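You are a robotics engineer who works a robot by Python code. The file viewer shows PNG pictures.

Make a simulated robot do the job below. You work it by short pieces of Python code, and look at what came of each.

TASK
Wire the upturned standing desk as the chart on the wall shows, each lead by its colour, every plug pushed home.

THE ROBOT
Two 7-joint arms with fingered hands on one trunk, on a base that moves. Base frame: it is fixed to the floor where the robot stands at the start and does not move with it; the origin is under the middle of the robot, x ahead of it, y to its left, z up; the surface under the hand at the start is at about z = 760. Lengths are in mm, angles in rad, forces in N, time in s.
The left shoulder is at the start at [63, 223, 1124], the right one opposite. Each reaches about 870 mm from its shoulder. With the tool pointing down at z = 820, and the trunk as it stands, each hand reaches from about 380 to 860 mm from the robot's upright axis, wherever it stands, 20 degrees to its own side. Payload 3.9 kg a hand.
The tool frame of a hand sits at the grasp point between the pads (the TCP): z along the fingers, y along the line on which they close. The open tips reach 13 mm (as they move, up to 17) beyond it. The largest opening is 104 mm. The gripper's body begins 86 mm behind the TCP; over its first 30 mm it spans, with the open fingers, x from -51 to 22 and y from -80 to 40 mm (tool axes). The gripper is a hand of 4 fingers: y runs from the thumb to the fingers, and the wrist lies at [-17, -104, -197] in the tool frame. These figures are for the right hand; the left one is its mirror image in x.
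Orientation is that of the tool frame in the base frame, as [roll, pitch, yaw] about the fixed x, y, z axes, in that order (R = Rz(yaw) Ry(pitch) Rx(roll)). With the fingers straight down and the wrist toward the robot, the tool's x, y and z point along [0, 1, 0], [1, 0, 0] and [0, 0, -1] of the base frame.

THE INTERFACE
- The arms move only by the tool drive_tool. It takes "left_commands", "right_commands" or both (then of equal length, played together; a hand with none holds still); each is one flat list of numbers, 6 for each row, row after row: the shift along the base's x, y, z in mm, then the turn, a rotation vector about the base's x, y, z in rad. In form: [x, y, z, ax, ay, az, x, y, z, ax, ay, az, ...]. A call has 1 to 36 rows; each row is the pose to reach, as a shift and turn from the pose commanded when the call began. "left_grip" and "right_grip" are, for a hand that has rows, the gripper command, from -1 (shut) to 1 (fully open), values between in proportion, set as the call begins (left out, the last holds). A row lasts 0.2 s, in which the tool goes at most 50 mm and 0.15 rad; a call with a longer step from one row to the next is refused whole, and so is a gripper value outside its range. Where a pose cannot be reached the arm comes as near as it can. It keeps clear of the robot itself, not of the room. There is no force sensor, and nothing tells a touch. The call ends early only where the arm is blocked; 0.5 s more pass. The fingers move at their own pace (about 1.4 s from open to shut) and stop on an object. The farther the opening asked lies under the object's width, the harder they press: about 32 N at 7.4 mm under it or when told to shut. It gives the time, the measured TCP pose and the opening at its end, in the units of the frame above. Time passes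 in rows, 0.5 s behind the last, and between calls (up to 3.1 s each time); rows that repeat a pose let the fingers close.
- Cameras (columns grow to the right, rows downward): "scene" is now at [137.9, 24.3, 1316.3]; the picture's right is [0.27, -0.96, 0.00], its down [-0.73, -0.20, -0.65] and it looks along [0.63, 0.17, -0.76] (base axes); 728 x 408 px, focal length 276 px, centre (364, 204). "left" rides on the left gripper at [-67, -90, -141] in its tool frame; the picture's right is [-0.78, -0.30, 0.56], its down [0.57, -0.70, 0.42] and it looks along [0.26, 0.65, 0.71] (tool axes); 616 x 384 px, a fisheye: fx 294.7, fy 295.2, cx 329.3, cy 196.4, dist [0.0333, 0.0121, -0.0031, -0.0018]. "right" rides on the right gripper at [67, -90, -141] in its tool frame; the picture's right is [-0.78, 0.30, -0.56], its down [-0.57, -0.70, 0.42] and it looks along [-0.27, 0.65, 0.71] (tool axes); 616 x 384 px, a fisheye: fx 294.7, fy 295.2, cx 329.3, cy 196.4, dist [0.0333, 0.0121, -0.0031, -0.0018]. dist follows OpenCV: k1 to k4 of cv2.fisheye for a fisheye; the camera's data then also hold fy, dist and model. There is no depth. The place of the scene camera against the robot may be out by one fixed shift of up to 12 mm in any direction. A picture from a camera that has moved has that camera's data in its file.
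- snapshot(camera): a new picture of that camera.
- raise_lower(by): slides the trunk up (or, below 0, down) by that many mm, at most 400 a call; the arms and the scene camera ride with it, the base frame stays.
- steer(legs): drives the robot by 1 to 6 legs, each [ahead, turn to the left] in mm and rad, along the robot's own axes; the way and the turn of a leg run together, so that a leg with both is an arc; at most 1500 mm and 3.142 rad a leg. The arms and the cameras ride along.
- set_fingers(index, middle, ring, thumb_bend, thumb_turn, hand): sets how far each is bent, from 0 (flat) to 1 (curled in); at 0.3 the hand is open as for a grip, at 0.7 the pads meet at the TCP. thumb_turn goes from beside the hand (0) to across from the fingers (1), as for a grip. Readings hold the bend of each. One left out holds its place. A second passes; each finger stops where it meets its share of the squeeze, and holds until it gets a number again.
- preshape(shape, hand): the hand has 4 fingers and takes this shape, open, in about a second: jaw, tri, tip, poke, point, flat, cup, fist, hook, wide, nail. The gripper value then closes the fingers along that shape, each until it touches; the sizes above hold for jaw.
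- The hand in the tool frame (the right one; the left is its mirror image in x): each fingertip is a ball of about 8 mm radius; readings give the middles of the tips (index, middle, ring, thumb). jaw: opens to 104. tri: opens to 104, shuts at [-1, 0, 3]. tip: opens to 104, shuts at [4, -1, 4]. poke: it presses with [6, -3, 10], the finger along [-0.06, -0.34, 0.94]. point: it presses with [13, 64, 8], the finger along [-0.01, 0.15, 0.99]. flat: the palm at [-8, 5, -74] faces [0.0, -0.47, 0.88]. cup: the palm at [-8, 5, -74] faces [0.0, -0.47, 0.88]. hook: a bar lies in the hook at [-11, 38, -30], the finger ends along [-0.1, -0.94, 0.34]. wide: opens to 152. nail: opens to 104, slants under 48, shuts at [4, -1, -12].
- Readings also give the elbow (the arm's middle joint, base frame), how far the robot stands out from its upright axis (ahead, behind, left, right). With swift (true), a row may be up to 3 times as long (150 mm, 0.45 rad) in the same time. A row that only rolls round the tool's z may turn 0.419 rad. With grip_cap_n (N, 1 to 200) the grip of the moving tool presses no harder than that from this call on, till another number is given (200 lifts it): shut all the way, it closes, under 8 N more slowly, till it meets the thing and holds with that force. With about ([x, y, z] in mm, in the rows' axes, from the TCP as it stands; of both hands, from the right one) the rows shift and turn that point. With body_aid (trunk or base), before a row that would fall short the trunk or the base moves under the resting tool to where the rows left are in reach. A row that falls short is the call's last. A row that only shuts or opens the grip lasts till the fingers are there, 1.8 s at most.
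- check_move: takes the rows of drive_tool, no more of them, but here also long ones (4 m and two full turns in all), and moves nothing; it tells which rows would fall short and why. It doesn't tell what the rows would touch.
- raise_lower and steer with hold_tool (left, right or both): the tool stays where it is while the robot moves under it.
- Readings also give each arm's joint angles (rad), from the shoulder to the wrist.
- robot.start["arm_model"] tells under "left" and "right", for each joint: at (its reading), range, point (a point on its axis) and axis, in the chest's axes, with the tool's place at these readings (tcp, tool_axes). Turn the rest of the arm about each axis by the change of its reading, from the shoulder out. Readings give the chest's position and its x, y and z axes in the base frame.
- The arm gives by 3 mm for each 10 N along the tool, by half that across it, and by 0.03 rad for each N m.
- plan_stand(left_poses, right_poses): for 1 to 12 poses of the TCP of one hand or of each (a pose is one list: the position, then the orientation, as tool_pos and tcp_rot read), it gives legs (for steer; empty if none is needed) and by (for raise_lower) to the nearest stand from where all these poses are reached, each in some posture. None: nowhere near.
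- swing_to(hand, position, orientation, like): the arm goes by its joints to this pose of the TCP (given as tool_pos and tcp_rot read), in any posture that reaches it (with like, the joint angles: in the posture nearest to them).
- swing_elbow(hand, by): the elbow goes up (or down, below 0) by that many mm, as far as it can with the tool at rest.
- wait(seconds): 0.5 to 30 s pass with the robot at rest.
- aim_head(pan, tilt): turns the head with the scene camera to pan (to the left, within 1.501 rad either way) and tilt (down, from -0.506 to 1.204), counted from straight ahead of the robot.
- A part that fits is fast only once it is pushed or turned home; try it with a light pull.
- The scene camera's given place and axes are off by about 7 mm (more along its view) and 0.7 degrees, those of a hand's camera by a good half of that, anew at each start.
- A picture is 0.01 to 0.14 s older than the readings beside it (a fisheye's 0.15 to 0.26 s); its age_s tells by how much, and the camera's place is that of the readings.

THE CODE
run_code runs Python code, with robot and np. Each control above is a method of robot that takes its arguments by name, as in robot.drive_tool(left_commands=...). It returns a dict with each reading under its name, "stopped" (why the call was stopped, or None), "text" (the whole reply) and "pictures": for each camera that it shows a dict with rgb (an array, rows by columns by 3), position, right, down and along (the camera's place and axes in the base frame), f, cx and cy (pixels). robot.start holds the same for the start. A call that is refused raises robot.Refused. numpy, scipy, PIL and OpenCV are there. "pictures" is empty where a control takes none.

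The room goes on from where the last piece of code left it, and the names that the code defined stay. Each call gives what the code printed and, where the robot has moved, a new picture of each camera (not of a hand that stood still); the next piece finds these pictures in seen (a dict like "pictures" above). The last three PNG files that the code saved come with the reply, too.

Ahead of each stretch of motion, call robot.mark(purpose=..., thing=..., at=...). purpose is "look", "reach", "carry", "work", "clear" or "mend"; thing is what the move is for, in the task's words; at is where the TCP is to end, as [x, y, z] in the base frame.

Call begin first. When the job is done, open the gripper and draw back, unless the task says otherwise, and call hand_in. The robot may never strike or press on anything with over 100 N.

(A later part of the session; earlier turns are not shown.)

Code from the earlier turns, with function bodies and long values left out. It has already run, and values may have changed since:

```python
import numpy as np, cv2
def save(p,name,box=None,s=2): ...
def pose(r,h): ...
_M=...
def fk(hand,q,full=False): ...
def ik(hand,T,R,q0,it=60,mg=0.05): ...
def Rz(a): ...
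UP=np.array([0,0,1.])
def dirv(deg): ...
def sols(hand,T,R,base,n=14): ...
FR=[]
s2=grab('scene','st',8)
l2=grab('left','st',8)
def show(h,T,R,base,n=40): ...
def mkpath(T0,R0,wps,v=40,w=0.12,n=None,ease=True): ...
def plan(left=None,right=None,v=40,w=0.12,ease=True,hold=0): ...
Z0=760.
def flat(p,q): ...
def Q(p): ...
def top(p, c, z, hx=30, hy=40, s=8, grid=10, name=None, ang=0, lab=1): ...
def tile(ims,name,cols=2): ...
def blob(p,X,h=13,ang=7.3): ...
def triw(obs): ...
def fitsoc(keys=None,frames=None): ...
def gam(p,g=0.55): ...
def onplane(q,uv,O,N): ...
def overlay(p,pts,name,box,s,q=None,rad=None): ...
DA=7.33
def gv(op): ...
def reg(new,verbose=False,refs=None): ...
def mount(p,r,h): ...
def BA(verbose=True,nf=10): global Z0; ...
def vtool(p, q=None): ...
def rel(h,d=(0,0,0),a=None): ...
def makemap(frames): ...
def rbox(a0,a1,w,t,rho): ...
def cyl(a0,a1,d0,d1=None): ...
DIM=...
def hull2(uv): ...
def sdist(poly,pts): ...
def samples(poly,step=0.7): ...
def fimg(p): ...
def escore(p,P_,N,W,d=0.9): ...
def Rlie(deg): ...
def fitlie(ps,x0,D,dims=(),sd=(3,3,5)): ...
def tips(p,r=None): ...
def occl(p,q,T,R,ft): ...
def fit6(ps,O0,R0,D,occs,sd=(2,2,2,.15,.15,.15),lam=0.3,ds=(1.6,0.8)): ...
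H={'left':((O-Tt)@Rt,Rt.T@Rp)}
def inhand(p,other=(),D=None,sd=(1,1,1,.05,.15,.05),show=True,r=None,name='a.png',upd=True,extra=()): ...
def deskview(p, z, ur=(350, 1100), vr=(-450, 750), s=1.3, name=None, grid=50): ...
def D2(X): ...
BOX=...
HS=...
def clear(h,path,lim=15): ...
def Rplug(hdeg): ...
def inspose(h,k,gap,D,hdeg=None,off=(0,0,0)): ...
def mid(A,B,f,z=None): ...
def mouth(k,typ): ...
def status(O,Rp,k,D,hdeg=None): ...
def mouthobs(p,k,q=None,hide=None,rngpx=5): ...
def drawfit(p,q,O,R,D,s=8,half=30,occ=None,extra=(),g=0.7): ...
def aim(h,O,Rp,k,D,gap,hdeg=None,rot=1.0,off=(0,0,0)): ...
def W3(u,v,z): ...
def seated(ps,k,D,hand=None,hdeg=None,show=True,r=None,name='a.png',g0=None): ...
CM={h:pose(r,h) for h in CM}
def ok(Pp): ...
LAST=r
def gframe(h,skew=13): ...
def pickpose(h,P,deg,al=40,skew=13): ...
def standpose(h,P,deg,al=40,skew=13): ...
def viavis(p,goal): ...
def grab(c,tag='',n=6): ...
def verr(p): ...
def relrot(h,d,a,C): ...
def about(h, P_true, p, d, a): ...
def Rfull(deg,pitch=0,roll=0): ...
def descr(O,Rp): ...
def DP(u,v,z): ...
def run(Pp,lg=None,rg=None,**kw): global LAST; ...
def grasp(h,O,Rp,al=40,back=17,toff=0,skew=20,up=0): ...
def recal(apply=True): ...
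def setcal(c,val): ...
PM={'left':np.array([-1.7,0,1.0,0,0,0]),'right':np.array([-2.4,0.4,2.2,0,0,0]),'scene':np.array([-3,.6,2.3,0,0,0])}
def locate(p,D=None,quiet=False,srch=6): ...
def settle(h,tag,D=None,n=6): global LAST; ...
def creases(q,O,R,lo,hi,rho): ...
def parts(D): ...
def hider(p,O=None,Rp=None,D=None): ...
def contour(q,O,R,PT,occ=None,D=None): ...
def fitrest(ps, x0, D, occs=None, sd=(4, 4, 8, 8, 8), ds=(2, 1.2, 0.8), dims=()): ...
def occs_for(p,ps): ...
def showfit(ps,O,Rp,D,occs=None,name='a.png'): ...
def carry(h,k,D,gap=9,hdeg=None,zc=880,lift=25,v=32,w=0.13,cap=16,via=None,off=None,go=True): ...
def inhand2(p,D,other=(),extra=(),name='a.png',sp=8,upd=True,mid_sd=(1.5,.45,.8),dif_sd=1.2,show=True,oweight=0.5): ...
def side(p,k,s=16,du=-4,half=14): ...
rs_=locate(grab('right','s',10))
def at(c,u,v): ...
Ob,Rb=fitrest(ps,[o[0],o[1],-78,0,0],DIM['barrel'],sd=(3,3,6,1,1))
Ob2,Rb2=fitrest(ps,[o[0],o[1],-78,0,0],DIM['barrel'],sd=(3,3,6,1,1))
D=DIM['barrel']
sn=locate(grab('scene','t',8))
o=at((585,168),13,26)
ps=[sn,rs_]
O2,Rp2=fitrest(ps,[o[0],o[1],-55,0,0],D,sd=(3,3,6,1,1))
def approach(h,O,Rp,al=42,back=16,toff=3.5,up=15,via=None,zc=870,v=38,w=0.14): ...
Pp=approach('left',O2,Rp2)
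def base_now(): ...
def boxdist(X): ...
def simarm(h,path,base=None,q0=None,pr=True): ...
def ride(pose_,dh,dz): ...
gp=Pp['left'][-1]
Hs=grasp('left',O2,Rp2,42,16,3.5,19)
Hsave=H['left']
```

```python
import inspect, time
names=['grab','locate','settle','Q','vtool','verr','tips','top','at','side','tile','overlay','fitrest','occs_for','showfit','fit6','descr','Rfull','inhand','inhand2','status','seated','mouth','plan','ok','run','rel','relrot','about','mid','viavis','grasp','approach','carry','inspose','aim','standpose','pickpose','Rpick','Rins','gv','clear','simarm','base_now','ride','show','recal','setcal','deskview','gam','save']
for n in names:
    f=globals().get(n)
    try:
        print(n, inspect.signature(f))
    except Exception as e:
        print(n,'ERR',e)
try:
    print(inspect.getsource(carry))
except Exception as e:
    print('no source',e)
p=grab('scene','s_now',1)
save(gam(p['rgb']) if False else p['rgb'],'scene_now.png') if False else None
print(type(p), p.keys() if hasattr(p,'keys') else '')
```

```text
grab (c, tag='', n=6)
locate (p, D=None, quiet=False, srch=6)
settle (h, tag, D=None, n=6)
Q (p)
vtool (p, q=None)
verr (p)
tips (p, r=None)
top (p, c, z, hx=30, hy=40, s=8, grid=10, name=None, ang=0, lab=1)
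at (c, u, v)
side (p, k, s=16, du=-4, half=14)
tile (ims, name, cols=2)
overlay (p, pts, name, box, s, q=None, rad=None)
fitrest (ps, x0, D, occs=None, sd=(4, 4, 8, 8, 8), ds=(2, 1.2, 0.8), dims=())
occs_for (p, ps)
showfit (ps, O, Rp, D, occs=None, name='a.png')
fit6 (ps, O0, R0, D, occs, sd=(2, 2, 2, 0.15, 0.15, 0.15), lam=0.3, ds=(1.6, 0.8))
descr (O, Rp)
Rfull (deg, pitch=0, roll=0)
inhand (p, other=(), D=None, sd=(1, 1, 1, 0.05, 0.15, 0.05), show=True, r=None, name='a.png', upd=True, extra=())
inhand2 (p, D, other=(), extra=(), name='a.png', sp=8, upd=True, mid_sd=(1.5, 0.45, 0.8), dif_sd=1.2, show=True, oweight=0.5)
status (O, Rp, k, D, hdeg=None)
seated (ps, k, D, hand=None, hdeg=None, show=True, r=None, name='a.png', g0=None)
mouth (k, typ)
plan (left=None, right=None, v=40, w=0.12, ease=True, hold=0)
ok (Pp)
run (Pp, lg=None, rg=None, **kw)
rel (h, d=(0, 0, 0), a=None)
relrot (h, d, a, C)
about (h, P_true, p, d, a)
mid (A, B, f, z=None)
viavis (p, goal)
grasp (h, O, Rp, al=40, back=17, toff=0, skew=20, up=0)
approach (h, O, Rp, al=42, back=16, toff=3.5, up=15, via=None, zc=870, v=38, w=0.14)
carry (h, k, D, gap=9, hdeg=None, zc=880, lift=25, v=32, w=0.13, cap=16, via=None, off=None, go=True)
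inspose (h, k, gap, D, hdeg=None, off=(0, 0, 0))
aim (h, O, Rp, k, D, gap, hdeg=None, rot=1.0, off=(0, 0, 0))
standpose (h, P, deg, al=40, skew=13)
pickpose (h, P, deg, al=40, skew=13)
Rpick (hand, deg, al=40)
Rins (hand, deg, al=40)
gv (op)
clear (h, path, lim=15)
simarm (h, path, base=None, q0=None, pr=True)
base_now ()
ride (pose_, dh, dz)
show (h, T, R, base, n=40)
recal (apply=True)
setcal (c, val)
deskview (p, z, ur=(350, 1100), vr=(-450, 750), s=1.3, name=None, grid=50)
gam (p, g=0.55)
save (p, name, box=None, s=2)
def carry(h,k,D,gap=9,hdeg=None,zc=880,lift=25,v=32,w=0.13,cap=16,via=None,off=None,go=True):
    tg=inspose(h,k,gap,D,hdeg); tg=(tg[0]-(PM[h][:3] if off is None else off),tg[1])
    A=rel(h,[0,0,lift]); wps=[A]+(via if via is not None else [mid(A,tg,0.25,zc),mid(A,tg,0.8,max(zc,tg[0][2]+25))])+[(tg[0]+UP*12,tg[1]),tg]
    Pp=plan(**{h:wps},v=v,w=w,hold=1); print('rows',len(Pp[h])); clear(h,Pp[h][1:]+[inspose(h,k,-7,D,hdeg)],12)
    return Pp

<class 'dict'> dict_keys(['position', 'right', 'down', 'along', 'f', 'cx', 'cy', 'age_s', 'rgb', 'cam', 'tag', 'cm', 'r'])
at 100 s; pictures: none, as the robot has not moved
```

```python
s=locate(grab('scene','s_now',6))
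save(s,'a.png',s=2)
deskview(s,Z0+6,name='b.png')
print(LAST['text'])
print(HS)
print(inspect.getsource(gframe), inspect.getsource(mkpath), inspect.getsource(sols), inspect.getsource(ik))
```

```text
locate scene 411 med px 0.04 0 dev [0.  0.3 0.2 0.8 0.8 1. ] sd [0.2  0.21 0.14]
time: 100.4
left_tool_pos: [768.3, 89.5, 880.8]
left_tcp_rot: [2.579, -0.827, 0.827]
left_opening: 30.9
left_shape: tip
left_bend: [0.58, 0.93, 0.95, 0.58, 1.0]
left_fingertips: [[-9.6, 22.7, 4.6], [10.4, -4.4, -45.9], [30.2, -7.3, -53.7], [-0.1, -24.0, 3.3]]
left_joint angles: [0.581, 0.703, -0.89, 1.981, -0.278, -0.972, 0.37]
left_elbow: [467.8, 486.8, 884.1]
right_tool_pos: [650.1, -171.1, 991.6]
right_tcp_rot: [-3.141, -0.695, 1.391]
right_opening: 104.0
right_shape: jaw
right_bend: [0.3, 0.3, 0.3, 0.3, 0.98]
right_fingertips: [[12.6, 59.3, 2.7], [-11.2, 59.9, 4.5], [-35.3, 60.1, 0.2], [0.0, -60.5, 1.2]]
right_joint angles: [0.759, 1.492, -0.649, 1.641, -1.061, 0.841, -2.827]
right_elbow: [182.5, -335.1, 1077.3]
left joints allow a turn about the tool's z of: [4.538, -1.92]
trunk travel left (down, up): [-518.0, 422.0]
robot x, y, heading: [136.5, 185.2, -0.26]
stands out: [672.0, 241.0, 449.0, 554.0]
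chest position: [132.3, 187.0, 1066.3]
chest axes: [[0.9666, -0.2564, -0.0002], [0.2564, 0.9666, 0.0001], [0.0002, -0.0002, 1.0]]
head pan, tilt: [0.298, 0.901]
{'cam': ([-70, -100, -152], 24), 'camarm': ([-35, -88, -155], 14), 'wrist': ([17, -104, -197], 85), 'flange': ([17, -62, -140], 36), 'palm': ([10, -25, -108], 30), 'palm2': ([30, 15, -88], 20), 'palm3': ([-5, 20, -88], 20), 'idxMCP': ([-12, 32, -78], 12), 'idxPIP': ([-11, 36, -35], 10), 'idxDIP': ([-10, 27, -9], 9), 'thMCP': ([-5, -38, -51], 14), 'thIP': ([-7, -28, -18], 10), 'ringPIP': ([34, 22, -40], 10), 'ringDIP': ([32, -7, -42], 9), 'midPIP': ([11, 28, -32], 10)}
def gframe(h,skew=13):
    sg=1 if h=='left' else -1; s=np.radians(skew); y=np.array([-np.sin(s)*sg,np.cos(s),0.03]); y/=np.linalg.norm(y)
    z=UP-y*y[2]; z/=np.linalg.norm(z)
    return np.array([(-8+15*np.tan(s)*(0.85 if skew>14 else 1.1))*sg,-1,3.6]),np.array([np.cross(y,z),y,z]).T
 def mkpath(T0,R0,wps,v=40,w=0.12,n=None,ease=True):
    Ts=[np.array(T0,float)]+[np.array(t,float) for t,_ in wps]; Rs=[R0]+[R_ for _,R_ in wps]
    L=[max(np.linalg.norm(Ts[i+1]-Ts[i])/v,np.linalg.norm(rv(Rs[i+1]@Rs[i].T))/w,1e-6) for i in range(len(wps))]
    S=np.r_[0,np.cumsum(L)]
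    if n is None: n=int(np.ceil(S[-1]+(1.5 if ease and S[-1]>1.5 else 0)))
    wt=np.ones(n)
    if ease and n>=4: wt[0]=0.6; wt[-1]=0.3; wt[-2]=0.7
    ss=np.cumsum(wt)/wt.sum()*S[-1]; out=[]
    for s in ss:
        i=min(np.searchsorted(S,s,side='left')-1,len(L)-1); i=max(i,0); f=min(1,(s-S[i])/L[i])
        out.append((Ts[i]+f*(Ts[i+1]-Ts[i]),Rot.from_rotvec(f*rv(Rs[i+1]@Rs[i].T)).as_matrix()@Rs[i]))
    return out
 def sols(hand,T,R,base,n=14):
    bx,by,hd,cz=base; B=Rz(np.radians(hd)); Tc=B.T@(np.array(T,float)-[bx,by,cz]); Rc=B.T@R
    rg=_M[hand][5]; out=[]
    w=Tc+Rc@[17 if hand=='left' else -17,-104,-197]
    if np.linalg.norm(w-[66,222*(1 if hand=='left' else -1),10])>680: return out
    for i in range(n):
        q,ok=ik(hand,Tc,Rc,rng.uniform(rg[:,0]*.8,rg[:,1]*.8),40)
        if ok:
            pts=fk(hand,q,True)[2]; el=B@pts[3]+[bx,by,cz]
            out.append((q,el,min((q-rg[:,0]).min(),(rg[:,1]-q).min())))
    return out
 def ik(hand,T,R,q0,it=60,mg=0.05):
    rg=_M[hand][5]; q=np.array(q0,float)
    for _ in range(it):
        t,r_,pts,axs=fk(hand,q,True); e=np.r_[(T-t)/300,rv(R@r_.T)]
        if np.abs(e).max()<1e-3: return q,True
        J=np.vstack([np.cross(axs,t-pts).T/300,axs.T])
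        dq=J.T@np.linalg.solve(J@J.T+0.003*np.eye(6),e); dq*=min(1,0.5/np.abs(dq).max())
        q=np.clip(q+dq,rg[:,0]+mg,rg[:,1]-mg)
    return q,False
at 100 s; pictures: a.png, b.png
```

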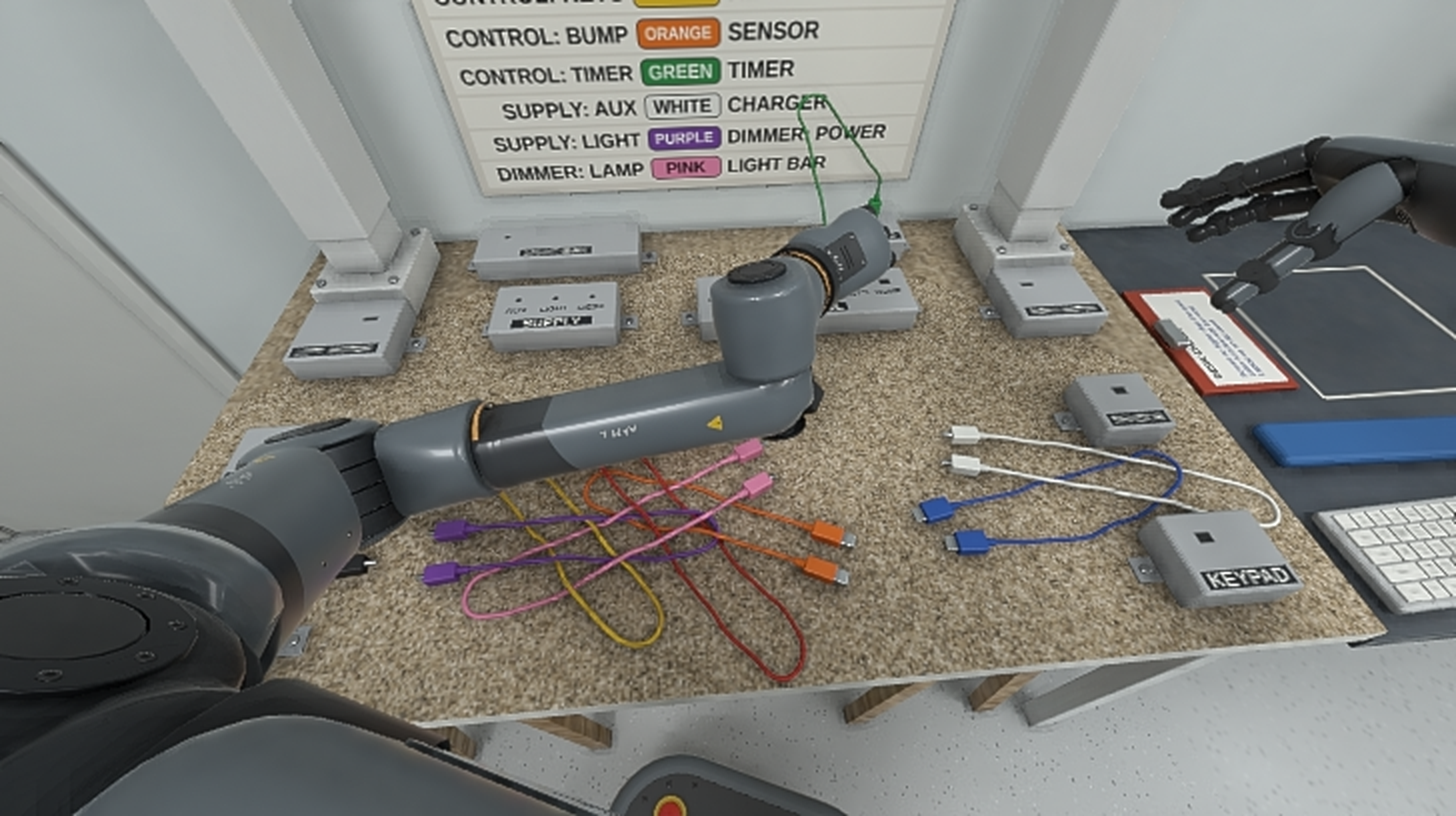

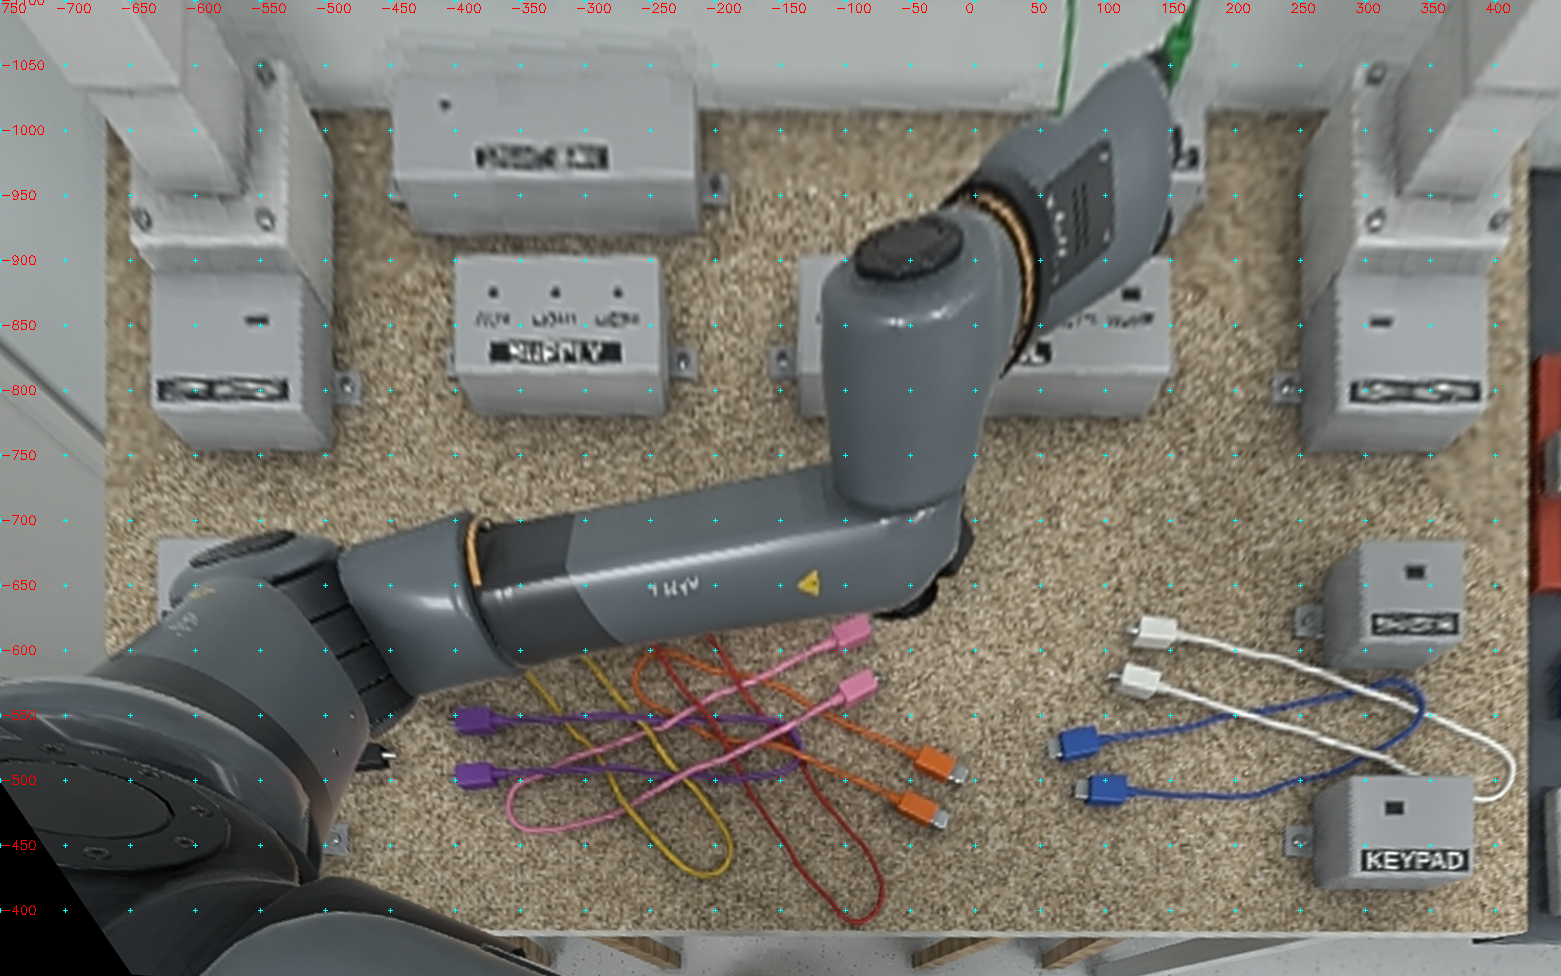

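```python
LOOSE={'pinkN':('left',(560.8,152.3,-53.5),'barrel'),'pinkF':('left',(601.6,160.6,-57.9),'barrel'),
'blackF':('left',(493,524.9,-76.5),'barrel'),'blackN':('left',(456.1,516.5,-76.7),'barrel'),
'orF':('left',(510,85,-110),'usb'),'orN':('left',(473,95,-110),'usb'),
'puF':('right',(496,465,95),'barrel'),'puN':('right',(454,458,95),'barrel'),
'yeR':('right',(640,486,55),'usb'),'yeL':('right',(611,511,55),'usb'),
'reR':('right',(653,341,42),'flat'),'reL':('right',(630,369,42),'flat'),
'whF':('right',(633,-47,84),'barrel'),'whN':('right',(596,-37,84),'barrel'),
'blF':('right',(538,1,98),'flat'),'blN':('right',(506,-22,98),'flat')}
def nomH(h,al=42,back=16,toff=3.5,skew=14,yaw=0):
    O=np.zeros(3); Rp=Rfull(0); T,R=grasp(h,O,Rp,al,back,toff,skew); return ((O-T)@R,R.T@Rp)
def simpath(h,path,base,q0):
    bx,by,hd,cz=base; B=Rz(np.radians(hd)); C=np.array([bx,by,cz]); q=np.array(q0); rg=_M[h][5]; worst=999; mm=9; fail=[]
    for n,(T,R) in enumerate(path):
        q,o=ik(h,B.T@(T-C),B.T@R,q,40,0.1)
        if not o: fail.append(n)
        pts=fk(h,q,True)[2]@B.T+C; mm=min(mm,(q-rg[:,0]).min(),(rg[:,1]-q).min())
        for f in np.linspace(0,1,3):
            for X,rad in ((pts[1]+f*(pts[3]-pts[1]),70),(pts[3]+f*(pts[5]-pts[3]),70 if f<.3 else 65)):
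                worst=min(worst,boxdist(X)[0]-rad)
    return q,fail,mm,worst
def baseat(hd,cz=1121,x=136.5,y=185.2): return (x-4*np.cos(np.radians(hd)),y-4*np.sin(np.radians(hd)),hd,cz)
def jobsim(name,k,hd,q0,start,hdeg=None,cz=1121,viau=None,base=None):
    h,(x,y,d),typ=LOOSE[name]; D=DIM[typ]; O=np.array([x,y,Z0+6.2]); Rp=Rfull(d); g=grasp(h,O,Rp,42,16,3.5,14); pre=(g[0]+UP*45,g[1]); base=base or baseat(hd,cz)
    p1=mkpath(*start,[mid(start,pre,.7,880),pre,g],50,.2,ease=False); q1,f1,m1,w1=simpath(h,p1,base,q0)
    old=H.get(h); H[h]=nomH(h); tg=inspose(h,k,9,D,hdeg); hm=inspose(h,k,-7,D,hdeg)
    if old is not None: H[h]=old
    A=(g[0]+UP*25,g[1]); v1=mid(A,tg,.25,880); v2=mid(A,tg,.8,880)
    if viau: v1=(v1[0]+viau*dirv(DA),v1[1]); v2=(v2[0]+viau*dirv(DA),v2[1])
    p2=mkpath(*g,[A,v1,v2,tg,hm],50,.2,ease=False); q2,f2,m2,w2=simpath(h,p2,base,q1)
    print(name,k,'hd',hd,'hdeg',hdeg,'| pick',f1,'%.2f %d'%(m1,w1),q1.round(1),'| carry',f2,len(p2),'%.2f %d'%(m2,w2),q2.round(1))
    return q2,(tg[0]+UP*60-dirv(DA)*40,tg[1])
print(_M['left'][5].T,_M['right'][5].T)
t0=time.time()
for hd in (10,20,28):
    st=ride(CM['left'],hd+15,55)
    for hdeg in (7,30,55):
        jobsim('pinkN','DLAMP',hd,LAST['left_joint angles'],st,hdeg)
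print(time.time()-t0)
```

```text
[[-1.15 -0.4  -2.57  0.03 -2.86 -2.01 -3.  ]
 [ 2.97  2.57  2.57  2.51  2.86  2.01  3.  ]] [[-1.15 -0.4  -2.57  0.03 -2.86 -2.01 -3.  ]
 [ 2.97  2.57  2.57  2.51  2.86  2.01  3.  ]]
pinkN DLAMP hd 10 hdeg 7 | pick [] 0.40 36 [-0.2  0.1 -1.   2.  -0.8 -1.2  1.9] | carry [3, 4, 5, 6, 7] 13 0.10 104 [-0.4  1.4 -0.1  1.7 -0.3  0.6  0.4]
pinkN DLAMP hd 10 hdeg 30 | pick [] 0.40 36 [-0.2  0.1 -1.   2.  -0.8 -1.2  1.9] | carry [3, 4, 5, 6, 7, 8] 12 0.10 83 [-0.6  1.3 -0.1  2.1  0.2  0.  -0. ]
pinkN DLAMP hd 10 hdeg 55 | pick [] 0.40 36 [-0.2  0.1 -1.   2.  -0.8 -1.2  1.9] | carry [4, 5, 6, 7, 8, 9] 12 0.10 81 [-0.4  0.7 -0.1  2.2 -0.  -0.6 -0.2]
pinkN DLAMP hd 20 hdeg 7 | pick [] 0.35 70 [-0.1 -0.  -1.1  1.9 -0.7 -1.2  1.9] | carry [4, 5, 6] 13 0.10 106 [ 0.3  1.5 -0.9  1.8 -0.   0.6  0.2]
pinkN DLAMP hd 20 hdeg 30 | pick [] 0.35 70 [-0.1 -0.  -1.1  1.9 -0.7 -1.2  1.9] | carry [5, 6, 7] 12 0.10 83 [-0.1  1.4 -0.5  2.   0.2 -0.   0. ]
pinkN DLAMP hd 20 hdeg 55 | pick [] 0.35 70 [-0.1 -0.  -1.1  1.9 -0.7 -1.2  1.9] | carry [] 12 0.11 81 [-0.1  1.  -0.5  2.1 -0.2 -0.6  0.3]
pinkN DLAMP hd 28 hdeg 7 | pick [] 0.30 94 [-0.1 -0.  -1.2  1.8 -0.6 -1.2  1.9] | carry [] 13 0.15 106 [ 1.   1.4 -1.6  1.7  0.3  0.5 -0. ]
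pinkN DLAMP hd 28 hdeg 30 | pick [] 0.30 94 [-0.1 -0.  -1.2  1.8 -0.6 -1.2  1.9] | carry [] 12 0.15 83 [ 0.3  1.3 -0.9  2.   0.3 -0.1 -0.1]
pinkN DLAMP hd 28 hdeg 55 | pick [] 0.30 94 [-0.1 -0.  -1.2  1.8 -0.6 -1.2  1.9] | carry [] 12 0.21 81 [ 0.1  1.  -0.7  2.  -0.1 -0.6  0.2]
1.0280508995056152
at 100 s; pictures: none, as the robot has not moved
```

```python
qL=[-0.1,0,-1.2,1.8,-0.6,-1.2,1.9]; qR=LAST['right_joint angles']
for hd in (28,10,-10):
    stL=ride(CM['left'],hd+15,55); stR=ride(CM['right'],hd+15,55)
    print('--- heading',hd)
    for name,k,hdegs in [('pinkF','LBAR',(7,)),('blackF','POWER',(-30,)),('blackN','DESK',(0,)),('orF','BUMP',(7.3,)),('orN','SENS',(7.3,))]:
        for hg in hdegs: jobsim(name,k,hd,LAST['left_joint angles'],stL,hg)
    for name,k,hdegs in [('reR','LEFT',(7.3,)),('reL','LMOT',(7.3,)),('yeR','KEYS',(7.3,)),('yeL','KEYPAD',(7.3,)),('puF','LIGHT',(40,)),('puN','DPOW',(60,)),('whF','AUX',(40,)),('whN','CHG',(70,)),('blF','RIGHT',(7.3,)),('blN','RMOT',(7.3,))]:
        for hg in hdegs: jobsim(name,k,hd,qR,stR,hg)
```

```text
--- heading 28
pinkF LBAR hd 28 hdeg 7 | pick [] 0.25 75 [ 0.  -0.1 -1.1  1.7 -0.5 -1.1  1.7] | carry [11, 12] 13 0.14 47 [ 1.3 -0.  -0.4  0.2  1.7 -0.8 -2.3]
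blackF POWER hd 28 hdeg -30 | pick [] 0.23 58 [-0.1  0.6 -0.2  2.1  0.9 -1.   0.7] | carry [13] 14 0.11 83 [ 1.4 -0.3 -0.3  0.2  1.6 -1.1 -2.4]
blackN DESK hd 28 hdeg 0 | pick [] 0.14 60 [-0.2  0.7 -0.2  2.2  0.9 -1.   0.7] | carry [] 12 0.20 97 [ 1.   0.4 -1.   1.3  1.5 -0.5 -1.4]
orF BUMP hd 28 hdeg 7.3 | pick [] 0.35 61 [ 0.2  0.  -1.1  1.9  0.4 -1.1  0.9] | carry [7, 8, 9, 10] 11 0.10 76 [ 1.4 -0.3 -2.1  0.1  0.1  0.1  1.1]
orN SENS hd 28 hdeg 7.3 | pick [] 0.28 75 [ 0.1  0.1 -1.1  2.   0.3 -1.1  0.9] | carry [4, 5, 6, 7, 8, 9, 10] 11 0.10 81 [ 2.2 -0.3 -1.9  1.2  0.3 -0.7  1.5]
reR LEFT hd 28 hdeg 7.3 | pick [8] 0.10 94 [ 1.   0.7 -1.3  1.9 -2.8  1.9 -0. ] | carry [4, 5, 6, 7, 8, 9, 10, 11] 15 0.10 111 [ 0.6  1.6 -1.   1.8 -2.7  0.1 -2.9]
reL LMOT hd 28 hdeg 7.3 | pick [8] 0.10 94 [ 1.1  0.6 -1.4  1.9 -2.6  1.9  0.1] | carry [] 15 0.10 102 [ 1.7  0.2 -2.   0.9 -2.6  0.5 -2.2]
yeR KEYS hd 28 hdeg 7.3 | pick [] 0.10 94 [ 1.1  0.4 -1.3  1.6 -2.8  1.7 -0.2] | carry [4, 5, 6, 7, 8, 9] 14 0.10 113 [ 0.2  1.8 -0.7  1.7 -2.8 -0.3 -2.8]
yeL KEYPAD hd 28 hdeg 7.3 | pick [] 0.10 94 [ 1.1  0.3 -1.3  1.5 -2.8  1.7 -0.2] | carry [3, 4, 5, 6, 7, 8, 9, 10, 11, 12, 13, 14, 15] 16 0.10 65 [ 0.7 -0.3 -2.5  2.4 -1.7  1.9  0.6]
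puF LIGHT hd 28 hdeg 40 | pick [7, 8] 0.10 94 [ 1.3  0.6 -1.7  2.1 -2.8  1.3 -0.2] | carry [4, 5, 6, 7] 14 0.10 82 [ 1.5  1.  -1.8  1.4 -2.8 -0.3 -2.8]
puN DPOW hd 28 hdeg 60 | pick [7, 8, 9] 0.10 94 [ 1.4  0.5 -1.7  2.1 -2.8  1.4 -0.1] | carry [3, 4, 5, 6, 7, 8, 9, 10, 11, 12, 13, 14] 15 0.10 94 [ 2.4 -0.3 -2.5  1.8 -2.8  1.2 -0.2]
whF AUX hd 28 hdeg 40 | pick [1] 0.10 59 [-1.   0.7  0.5  1.9 -1.6  0.6 -2.9] | carry [2, 3] 14 0.10 88 [ 1.5  0.9 -1.8  1.3 -2.7 -0.3 -2.8]
whN CHG hd 28 hdeg 70 | pick [1, 2, 5, 6, 7, 8, 9] 0.10 182 [ 1.8  2.5 -2.5  2.3 -1.2  0.2 -2.9] | carry [0, 1, 2, 3, 4, 5, 6, 7, 8, 9, 10, 11, 12, 13, 14, 15] 16 0.10 119 [ 2.7 -0.3 -2.5  1.7 -0.8 -1.2 -2.9]
blF RIGHT hd 28 hdeg 7.3 | pick [1, 7, 8, 9] 0.10 66 [-1.   0.4  0.5  2.1 -1.6  0.8 -2.9] | carry [0, 1, 2, 3, 4, 5, 6, 7, 8, 9, 10, 11] 12 0.10 74 [ 0.   0.9  0.1  1.5 -1.6  0.7 -2.9]
blN RMOT hd 28 hdeg 7.3 | pick [1, 2, 3, 4, 5, 6, 7, 8, 9, 10] 0.10 170 [ 1.7  2.5 -2.5  2.4 -1.1  0.3 -2.9] | carry [0, 1, 2, 3, 4, 5, 6, 7, 8, 9, 10, 11] 12 0.10 118 [ 2.9  2.5 -2.5  1.1 -1.2  0.9 -2.9]
--- heading 10
pinkF LBAR hd 10 hdeg 7 | pick [] 0.37 35 [-0.1  0.  -0.9  1.9 -0.6 -1.2  1.8] | carry [] 13 0.32 -5 [ 1.4  0.6 -2.2  0.8  1.1  0.6  0.1]
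blackF POWER hd 10 hdeg -30 | pick [5, 6, 7, 8] 0.10 58 [-0.6  0.7  0.1  2.3  1.  -0.9  0.7] | carry [] 14 0.11 81 [ 0.9  0.4 -0.7  1.2  1.7 -0.9 -1.9]
blackN DESK hd 10 hdeg 0 | pick [4, 5, 6, 7, 8, 9] 0.10 60 [-0.7  0.7  0.2  2.4  1.1 -0.8  0.6] | carry [0, 1, 2, 3] 12 0.10 87 [ 0.8  0.9 -1.1  1.7  1.2 -0.3 -0.9]
orF BUMP hd 10 hdeg 7.3 | pick [] 0.29 35 [ 0.   0.2 -0.9  2.1  0.3 -1.1  0.9] | carry [] 11 0.20 39 [ 1.1 -0.2 -1.2  0.7  0.1 -0.3  0.2]
orN SENS hd 10 hdeg 7.3 | pick [] 0.19 37 [-0.1  0.3 -1.   2.2  0.2 -1.1  1. ] | carry [7, 8, 9, 10] 11 0.10 42 [ 1.6 -0.3 -1.8  1.   0.2 -0.8  1. ]
reR LEFT hd 10 hdeg 7.3 | pick [] 0.10 94 [ 1.1  0.4 -1.4  1.7 -2.8  1.7 -0.1] | carry [5, 6, 7, 8, 9, 10, 11, 12] 15 0.10 111 [ 1.3  1.1 -1.6  1.6 -2.8  0.  -2.8]
reL LMOT hd 10 hdeg 7.3 | pick [] 0.10 94 [ 1.1  0.3 -1.4  1.6 -2.8  1.8 -0.1] | carry [14] 15 0.10 119 [ 1.5 -0.3 -1.5  0.2 -2.2  0.2 -2.9]
yeR KEYS hd 10 hdeg 7.3 | pick [] 0.10 94 [ 1.2  0.  -1.4  1.3 -2.8  1.5 -0.3] | carry [5, 6, 7, 8, 9] 14 0.10 113 [ 1.3  1.3 -1.7  1.5 -2.8 -0.3 -2.8]
yeL KEYPAD hd 10 hdeg 7.3 | pick [] 0.10 94 [ 1.3 -0.1 -1.4  1.2 -2.8  1.6 -0.3] | carry [5, 6, 7, 8, 9, 10, 11, 12, 13, 14, 15] 16 0.10 83 [ 1.6 -0.3 -2.5  2.4 -2.8  1.9  0.2]
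puF LIGHT hd 10 hdeg 40 | pick [9, 10] 0.10 94 [ 1.3  0.4 -1.6  1.9 -2.8  1.2 -0.5] | carry [4, 5, 6] 14 0.10 82 [ 1.6  0.4 -1.9  1.  -2.8 -0.5 -2.7]
puN DPOW hd 10 hdeg 60 | pick [9, 10, 11] 0.10 94 [ 1.4  0.3 -1.6  1.9 -2.8  1.3 -0.3] | carry [3, 4, 5, 6, 7, 8, 9, 10, 11, 12, 13, 14] 15 0.10 118 [ 2.4 -0.3 -2.5  1.6 -2.8  1.4 -0.2]
whF AUX hd 10 hdeg 40 | pick [] 0.10 59 [-0.5  1.6 -0.2  1.9 -1.   0.  -2.9] | carry [2, 3, 4, 5, 6, 7, 8, 9, 10, 11] 14 0.10 88 [ 1.8  0.1 -2.5  0.7 -2.  -0.7 -2.8]
whN CHG hd 10 hdeg 70 | pick [6] 0.10 62 [-0.8  1.6 -0.   2.  -1.3  0.  -2.6] | carry [5, 6, 7, 8, 9, 10, 11, 12, 13, 14, 15] 16 0.10 94 [-1.1  2.5  1.4  2.  -1.9 -0.5 -2.9]
blF RIGHT hd 10 hdeg 7.3 | pick [7] 0.10 66 [-0.8  1.1  0.1  2.1 -1.5  0.5 -2.9] | carry [3, 4, 5, 6] 12 0.10 105 [ 1.3  1.2 -1.6  1.6 -2.7 -0.1 -2.9]
blN RMOT hd 10 hdeg 7.3 | pick [5, 6, 7] 0.10 64 [-0.9  0.8  0.3  2.1 -1.6  0.7 -2.9] | carry [0, 1, 2, 3, 4, 5, 6, 7, 8, 9, 10, 11] 12 0.10 93 [ 1.2  1.   0.4  0.1 -1.7  1.5 -2.9]
--- heading -10
pinkF LBAR hd -10 hdeg 7 | pick [] 0.27 16 [-0.4  0.1 -0.7  2.1 -0.7 -1.2  1.9] | carry [] 13 0.18 -5 [ 0.9  1.3 -1.6  1.3  0.7  0.4 -0. ]
blackF POWER hd -10 hdeg -30 | pick [3, 4, 5, 6, 7, 8, 9, 10] 0.10 55 [-1.   0.5  0.5  2.4  1.2 -0.8  0.5] | carry [0, 1, 2, 3, 4, 5] 14 0.10 81 [ 0.5  0.9 -0.5  1.6  1.8 -0.8 -1.8]
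blackN DESK hd -10 hdeg 0 | pick [3, 4, 5, 6, 7, 8, 9, 10, 11] 0.10 50 [-1.   0.2  0.6  2.4  1.2 -1.   0.3] | carry [0, 1, 2, 3, 4, 5] 12 0.10 70 [ 0.3  1.4 -0.8  1.9  0.5 -0.  -0.2]
orF BUMP hd -10 hdeg 7.3 | pick [] 0.11 23 [-0.3  0.3 -0.7  2.3  0.1 -1.1  1. ] | carry [] 11 0.16 20 [ 0.9  0.3 -1.1  1.3 -0.1 -0.6  0.2]
orN SENS hd -10 hdeg 7.3 | pick [5, 6, 7, 8] 0.10 23 [-0.5  0.1 -0.7  2.4  0.1 -1.1  0.8] | carry [0, 10] 11 0.10 23 [ 1.1 -0.3 -1.3  0.8 -0.2 -0.8  0.6]
reR LEFT hd -10 hdeg 7.3 | pick [] 0.10 94 [ 1.2 -0.  -1.4  1.4 -2.8  1.6 -0.3] | carry [6, 7, 8, 9, 10, 11, 12, 13, 14] 15 0.10 67 [ 2.3 -0.3 -2.5  1.6 -2.8  0.9 -0.3]
reL LMOT hd -10 hdeg 7.3 | pick [] 0.10 94 [ 1.3 -0.1 -1.4  1.3 -2.8  1.6 -0.3] | carry [6, 7, 8, 9, 10, 11, 12, 13, 14] 15 0.10 125 [ 1.6 -0.3 -1.6  0.2 -2.3  0.2 -2.9]
yeR KEYS hd -10 hdeg 7.3 | pick [12, 13] 0.10 90 [ 1.3 -0.3 -1.4  0.9 -2.8  1.3 -0.5] | carry [0, 6, 7, 8] 14 0.10 113 [ 1.5  0.7 -1.8  1.2 -2.8 -0.4 -2.7]
yeL KEYPAD hd -10 hdeg 7.3 | pick [13, 14] 0.10 88 [ 1.3 -0.3 -1.4  0.9 -2.8  1.4 -0.4] | carry [0, 6, 7, 8, 9, 10, 11, 12, 13, 14, 15] 16 0.10 113 [ 2.  -0.3 -2.5  2.4 -2.8  1.9  0.4]
puF LIGHT hd -10 hdeg 40 | pick [13] 0.10 94 [ 1.2  0.  -1.5  1.6 -2.8  1.1 -0.8] | carry [13] 14 0.10 84 [ 1.6 -0.3 -1.9  0.1 -2.8 -0.9 -2.4]
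puN DPOW hd -10 hdeg 60 | pick [11, 13] 0.10 94 [ 1.3  0.  -1.6  1.7 -2.8  1.1 -0.6] | carry [3, 4, 5, 6, 7, 12, 13, 14] 15 0.10 125 [ 1.8 -0.3 -1.9  0.6 -2.8 -0.6 -2.6]
whF AUX hd -10 hdeg 40 | pick [] 0.23 59 [ 0.5  1.3 -1.   1.7 -1.6  0.3 -2.4] | carry [12, 13] 14 0.10 94 [ 1.6 -0.3 -1.7  0.1 -2.8 -0.8 -2.4]
whN CHG hd -10 hdeg 70 | pick [] 0.24 61 [ 0.5  1.4 -1.   1.9 -1.8  0.3 -2.2] | carry [15] 16 0.10 94 [ 1.9 -0.3 -1.7  1.1 -2.8 -0.4 -2.7]
blF RIGHT hd -10 hdeg 7.3 | pick [] 0.19 66 [ 0.3  1.4 -0.9  2.  -1.4  0.3 -2.7] | carry [4, 5, 6, 7, 8, 9, 10, 11] 12 0.10 105 [ 0.9  0.2 -0.4  0.7 -1.6  0.8 -2.9]
blN RMOT hd -10 hdeg 7.3 | pick [6] 0.10 64 [-0.   1.4 -0.6  2.  -1.3  0.4 -2.9] | carry [0, 1, 2, 3, 4, 5, 6, 7, 8, 9, 10, 11] 12 0.10 91 [ 1.8  0.5 -0.2  0.1 -1.1  1.8 -2.9]
at 100 s; pictures: none, as the robot has not moved
```

```python
print(robot.start['left_joint angles'],robot.start['right_joint angles'])
def fkb(h,q,base):
    t,r_=fk(h,np.array(q,float))[:2]; B=Rz(np.radians(base[2])); return B@t+[base[0],base[1],base[3]],B@r_
qN=[0.2,0.2,-1.1,1.7,-0.2,-1.1,1.2]
for hd in (28,10,-10):
    stR=fkb('right',qN,baseat(hd)); stR=(stR[0],stR[1])
    print('--- heading',hd,stR[0])
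    for name,k,hdegs in [('reR','LEFT',(7.3,)),('reL','LMOT',(7.3,)),('yeR','KEYS',(7.3,)),('yeL','KEYPAD',(7.3,)),('puF','LIGHT',(40,)),('puN','DPOW',(60,)),('whF','AUX',(40,)),('whN','CHG',(70,)),('blF','RIGHT',(7.3,)),('blN','RMOT',(7.3,))]:
        for hg in hdegs: jobsim(name,k,hd,qN,stR,hg)
```

```text
[-0.37, 0.833, 0.929, 2.368, 1.251, -1.693, 0.091] [1.702, 0.759, -1.079, 1.466, -1.918, 1.55, -2.101]
--- heading 28 [457.45 485.21 662.43]
reR LEFT hd 28 hdeg 7.3 | pick [] 0.31 11 [-0.1 -0.1 -0.7  1.8 -0.9 -1.6  2.3] | carry [] 15 0.32 16 [ 0.1  1.3 -0.6  1.8 -0.4 -0.1  0.7]
reL LMOT hd 28 hdeg 7.3 | pick [] 0.26 11 [-0.1 -0.1 -0.7  1.8 -0.9 -1.6  2.4] | carry [] 15 0.28 18 [ 1.   0.2 -1.2  1.  -0.1 -0.6  0.4]
yeR KEYS hd 28 hdeg 7.3 | pick [] 0.17 10 [ 0.2 -0.2 -0.7  1.5 -0.8 -1.5  2.4] | carry [] 14 0.24 10 [-0.3  1.3 -0.2  1.7 -0.3  0.2  0.5]
yeL KEYPAD hd 28 hdeg 7.3 | pick [] 0.11 10 [ 0.2 -0.3 -0.8  1.4 -0.8 -1.5  2.4] | carry [5, 6, 7, 8, 9, 10] 16 0.10 32 [-0.9  0.2  1.   1.7 -1.1  1.5  0.5]
puF LIGHT hd 28 hdeg 40 | pick [] 0.34 10 [-0.1  0.1 -0.9  2.  -0.6 -1.2  1.8] | carry [] 14 0.31 12 [ 1.1  1.1 -1.5  1.6  0.4  0.2  0. ]
puN DPOW hd 28 hdeg 60 | pick [] 0.31 11 [-0.2  0.2 -1.   2.  -0.7 -1.2  1.9] | carry [] 15 0.34 11 [ 1.2  0.6 -1.6  1.5 -0.   0.1  0.4]
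whF AUX hd 28 hdeg 40 | pick [4, 5, 6, 7, 8, 9, 10, 11] 0.10 13 [-1.   0.6  0.4  2.3  1.  -0.6  0.9] | carry [1, 2, 3, 4] 14 0.10 88 [ 1.1  0.9 -1.5  1.5  0.3  0.1  0.1]
whN CHG hd 28 hdeg 70 | pick [4, 5, 6, 7, 8, 9, 10, 11, 12] 0.10 13 [-0.9  0.2  0.5  2.4  1.  -0.9  0.6] | carry [0, 1, 2, 3, 4, 5, 6, 7, 8, 9, 10, 11] 16 0.10 -8 [ 0.  -0.3 -0.7  1.9  0.5 -1.2 -1.7]
blF RIGHT hd 28 hdeg 7.3 | pick [4, 5, 6, 7, 8, 9, 10, 11, 12] 0.10 13 [-0.7 -0.2  0.6  2.4  1.  -1.4  0.2] | carry [0, 1, 2, 3, 4, 5, 6] 12 0.10 45 [-0.1  0.6  0.1  2.   1.  -0.8 -1.3]
blN RMOT hd 28 hdeg 7.3 | pick [3, 4, 5, 6, 7, 8, 9, 10, 11, 12] 0.10 12 [-0.9 -0.1  0.6  2.4  1.2 -1.2  0.1] | carry [0, 1, 2, 3] 12 0.10 60 [-0.2  0.8  0.7  1.4  1.7 -1.2 -2. ]
--- heading 10 [534.45 371.35 662.43]
reR LEFT hd 10 hdeg 7.3 | pick [] 0.17 32 [ 0.1 -0.2 -0.8  1.6 -0.9 -1.5  2.3] | carry [] 15 0.22 33 [ 0.8  1.1 -1.2  1.7 -0.1 -0.1  0.4]
reL LMOT hd 10 hdeg 7.3 | pick [] 0.12 32 [ 0.1 -0.2 -0.9  1.5 -0.9 -1.5  2.4] | carry [13, 14] 15 0.10 51 [ 1.4 -0.3 -2.3  0.3  0.5 -0.2  1.1]
yeR KEYS hd 10 hdeg 7.3 | pick [] 0.10 35 [ 0.5 -0.3 -1.   1.2 -0.6 -1.5  2.5] | carry [] 14 0.17 40 [ 0.6  1.2 -1.   1.6 -0.2  0.2  0.5]
yeL KEYPAD hd 10 hdeg 7.3 | pick [6] 0.10 35 [ 0.6 -0.3 -1.1  1.2 -0.4 -1.5  2.6] | carry [6, 7, 8, 9, 10] 16 0.10 34 [-0.9  0.6  0.6  1.8 -1.   1.3  0.6]
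puF LIGHT hd 10 hdeg 40 | pick [] 0.32 38 [ 0.  -0.  -1.1  1.8 -0.5 -1.2  1.7] | carry [] 14 0.39 31 [ 1.4  0.5 -1.9  1.2  0.6  0.4  0. ]
puN DPOW hd 10 hdeg 60 | pick [] 0.34 38 [-0.   0.  -1.2  1.9 -0.5 -1.2  1.8] | carry [] 15 0.42 30 [ 1.4  0.1 -1.7  1.1  0.1  0.3  0.4]
whF AUX hd 10 hdeg 40 | pick [5, 6, 7, 8, 9] 0.10 31 [-0.4  0.2  0.3  2.2  0.7 -1.2  0.6] | carry [] 14 0.14 52 [ 1.   0.2 -0.8  1.1  1.5 -0.6 -1.6]
whN CHG hd 10 hdeg 70 | pick [4, 5, 6, 7, 8, 9, 10] 0.10 31 [-0.2 -0.3  0.5  2.3  0.5 -1.5  0.2] | carry [0, 1, 2, 3, 4, 5, 6, 7, 8, 9] 16 0.10 43 [ 0.3 -0.3 -1.   1.6  0.8 -1.1 -1.6]
blF RIGHT hd 10 hdeg 7.3 | pick [4, 5, 6, 7, 8, 9] 0.10 32 [-0.3 -0.3  0.5  2.4  0.6 -1.6  0.1] | carry [0, 1, 2, 3] 12 0.10 32 [ 0.3  0.1  0.   1.8  0.8 -1.1 -1.5]
blN RMOT hd 10 hdeg 7.3 | pick [3, 4, 5, 6, 7, 8, 9, 10] 0.10 32 [-0.4 -0.3  0.5  2.4  0.8 -1.7  0. ] | carry [0, 1, 2] 12 0.10 53 [ 0.4  0.5  0.6  1.3  1.3 -1.4 -2. ]
--- heading -10 [574.12 224.01 662.43]
reR LEFT hd -10 hdeg 7.3 | pick [6] 0.10 44 [ 0.4 -0.3 -1.2  1.3 -0.6 -1.5  2.4] | carry [] 15 0.14 68 [ 1.1  0.6 -1.5  1.2 -0.3  0.1  0.7]
reL LMOT hd -10 hdeg 7.3 | pick [5, 6] 0.10 44 [ 0.4 -0.3 -1.3  1.3 -0.5 -1.6  2.6] | carry [0, 1, 2, 3, 4, 5, 6, 7, 8, 9, 10, 11, 12, 13, 14] 15 0.10 -10 [ 0.5 -0.3 -2.5  0.1  2.8 -1.2 -1.4]
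yeR KEYS hd -10 hdeg 7.3 | pick [5, 6, 7, 8] 0.10 40 [ 1.2 -0.3 -1.7  1.   0.3 -1.4  2.9] | carry [] 14 0.10 106 [ 0.8  0.6 -0.8  1.  -1.1  0.6  1. ]
yeL KEYPAD hd -10 hdeg 7.3 | pick [4, 5, 6, 7, 8] 0.10 41 [ 1.2 -0.3 -1.7  1.   0.3 -1.4  2.9] | carry [0, 7, 8, 9, 11, 12, 13] 16 0.10 121 [-1.   2.4 -0.   1.7 -2.2 -1.1  2.8]
puF LIGHT hd -10 hdeg 40 | pick [] 0.18 44 [ 0.1 -0.2 -1.3  1.6 -0.3 -1.1  1.6] | carry [13] 14 0.10 68 [ 1.5 -0.3 -2.5  0.2  1.1  0.8  0.4]
puN DPOW hd -10 hdeg 60 | pick [] 0.22 45 [ 0.1 -0.1 -1.4  1.7 -0.4 -1.1  1.7] | carry [13, 14] 15 0.10 69 [ 1.6 -0.3 -2.   0.6  0.5  0.6  0.3]
whF AUX hd -10 hdeg 40 | pick [] 0.22 45 [-0.   0.5 -0.2  2.   0.7 -1.   0.8] | carry [13] 14 0.10 92 [ 1.2 -0.3 -0.6  0.5  1.6 -0.8 -2. ]
whN CHG hd -10 hdeg 70 | pick [] 0.12 48 [-0.1  0.5 -0.2  2.2  0.7 -1.   0.8] | carry [2, 3, 4, 5, 6] 16 0.10 88 [ 1.3 -0.3 -1.5  1.4  1.8 -0.3 -1.5]
blF RIGHT hd -10 hdeg 7.3 | pick [5, 6] 0.10 49 [-0.2  0.5 -0.2  2.3  0.9 -1.1  0.6] | carry [] 12 0.20 105 [ 0.8  0.5 -0.9  1.5  1.2 -0.5 -1.1]
blN RMOT hd -10 hdeg 7.3 | pick [4, 5, 6] 0.10 51 [-0.3  0.3 -0.   2.3  0.8 -1.3  0.4] | carry [] 12 0.16 89 [ 0.8  0.5 -0.1  0.9  1.5 -1.2 -2.1]
at 100 s; pictures: none, as the robot has not moved
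```

```python
def sync(r):
    global LAST
    LAST=r
    for h in ('left','right'): CM[h]=pose(r,h)
    print(r['stopped'],'base',r['robot x, y, heading'],'chest',r['chest position'],'L',CM['left'][0],'R',CM['right'][0])
robot.mark(purpose='reach',thing='pink lead, first plug',at=[552,165,772])
sync(robot.raise_lower(by=55))
sync(robot.steer(legs=[[0,0.75]]))
sync(robot.aim_head(pan=-0.05,tilt=0.9))
s=grab('scene','s_h28',6); s['loose']=6
save(s,'a.png')
```

```text
None base [136.5, 185.2, -0.26] chest [133.1, 186.6, 1119.3] L [768.6  89.5 937.3] R [ 649.4 -171.8 1044.4]
None base [131.5, 189.2, 0.48] chest [132.9, 186.7, 1119.4] L [668.6 543.  936.4] R [ 757.2  269.8 1045.6]
None base [131.5, 189.2, 0.48] chest [132.9, 186.9, 1119.4] L [668.6 543.4 936.4] R [ 757.2  270.2 1045.6]
at 106 s; pictures: scene, right, left, a.png
```

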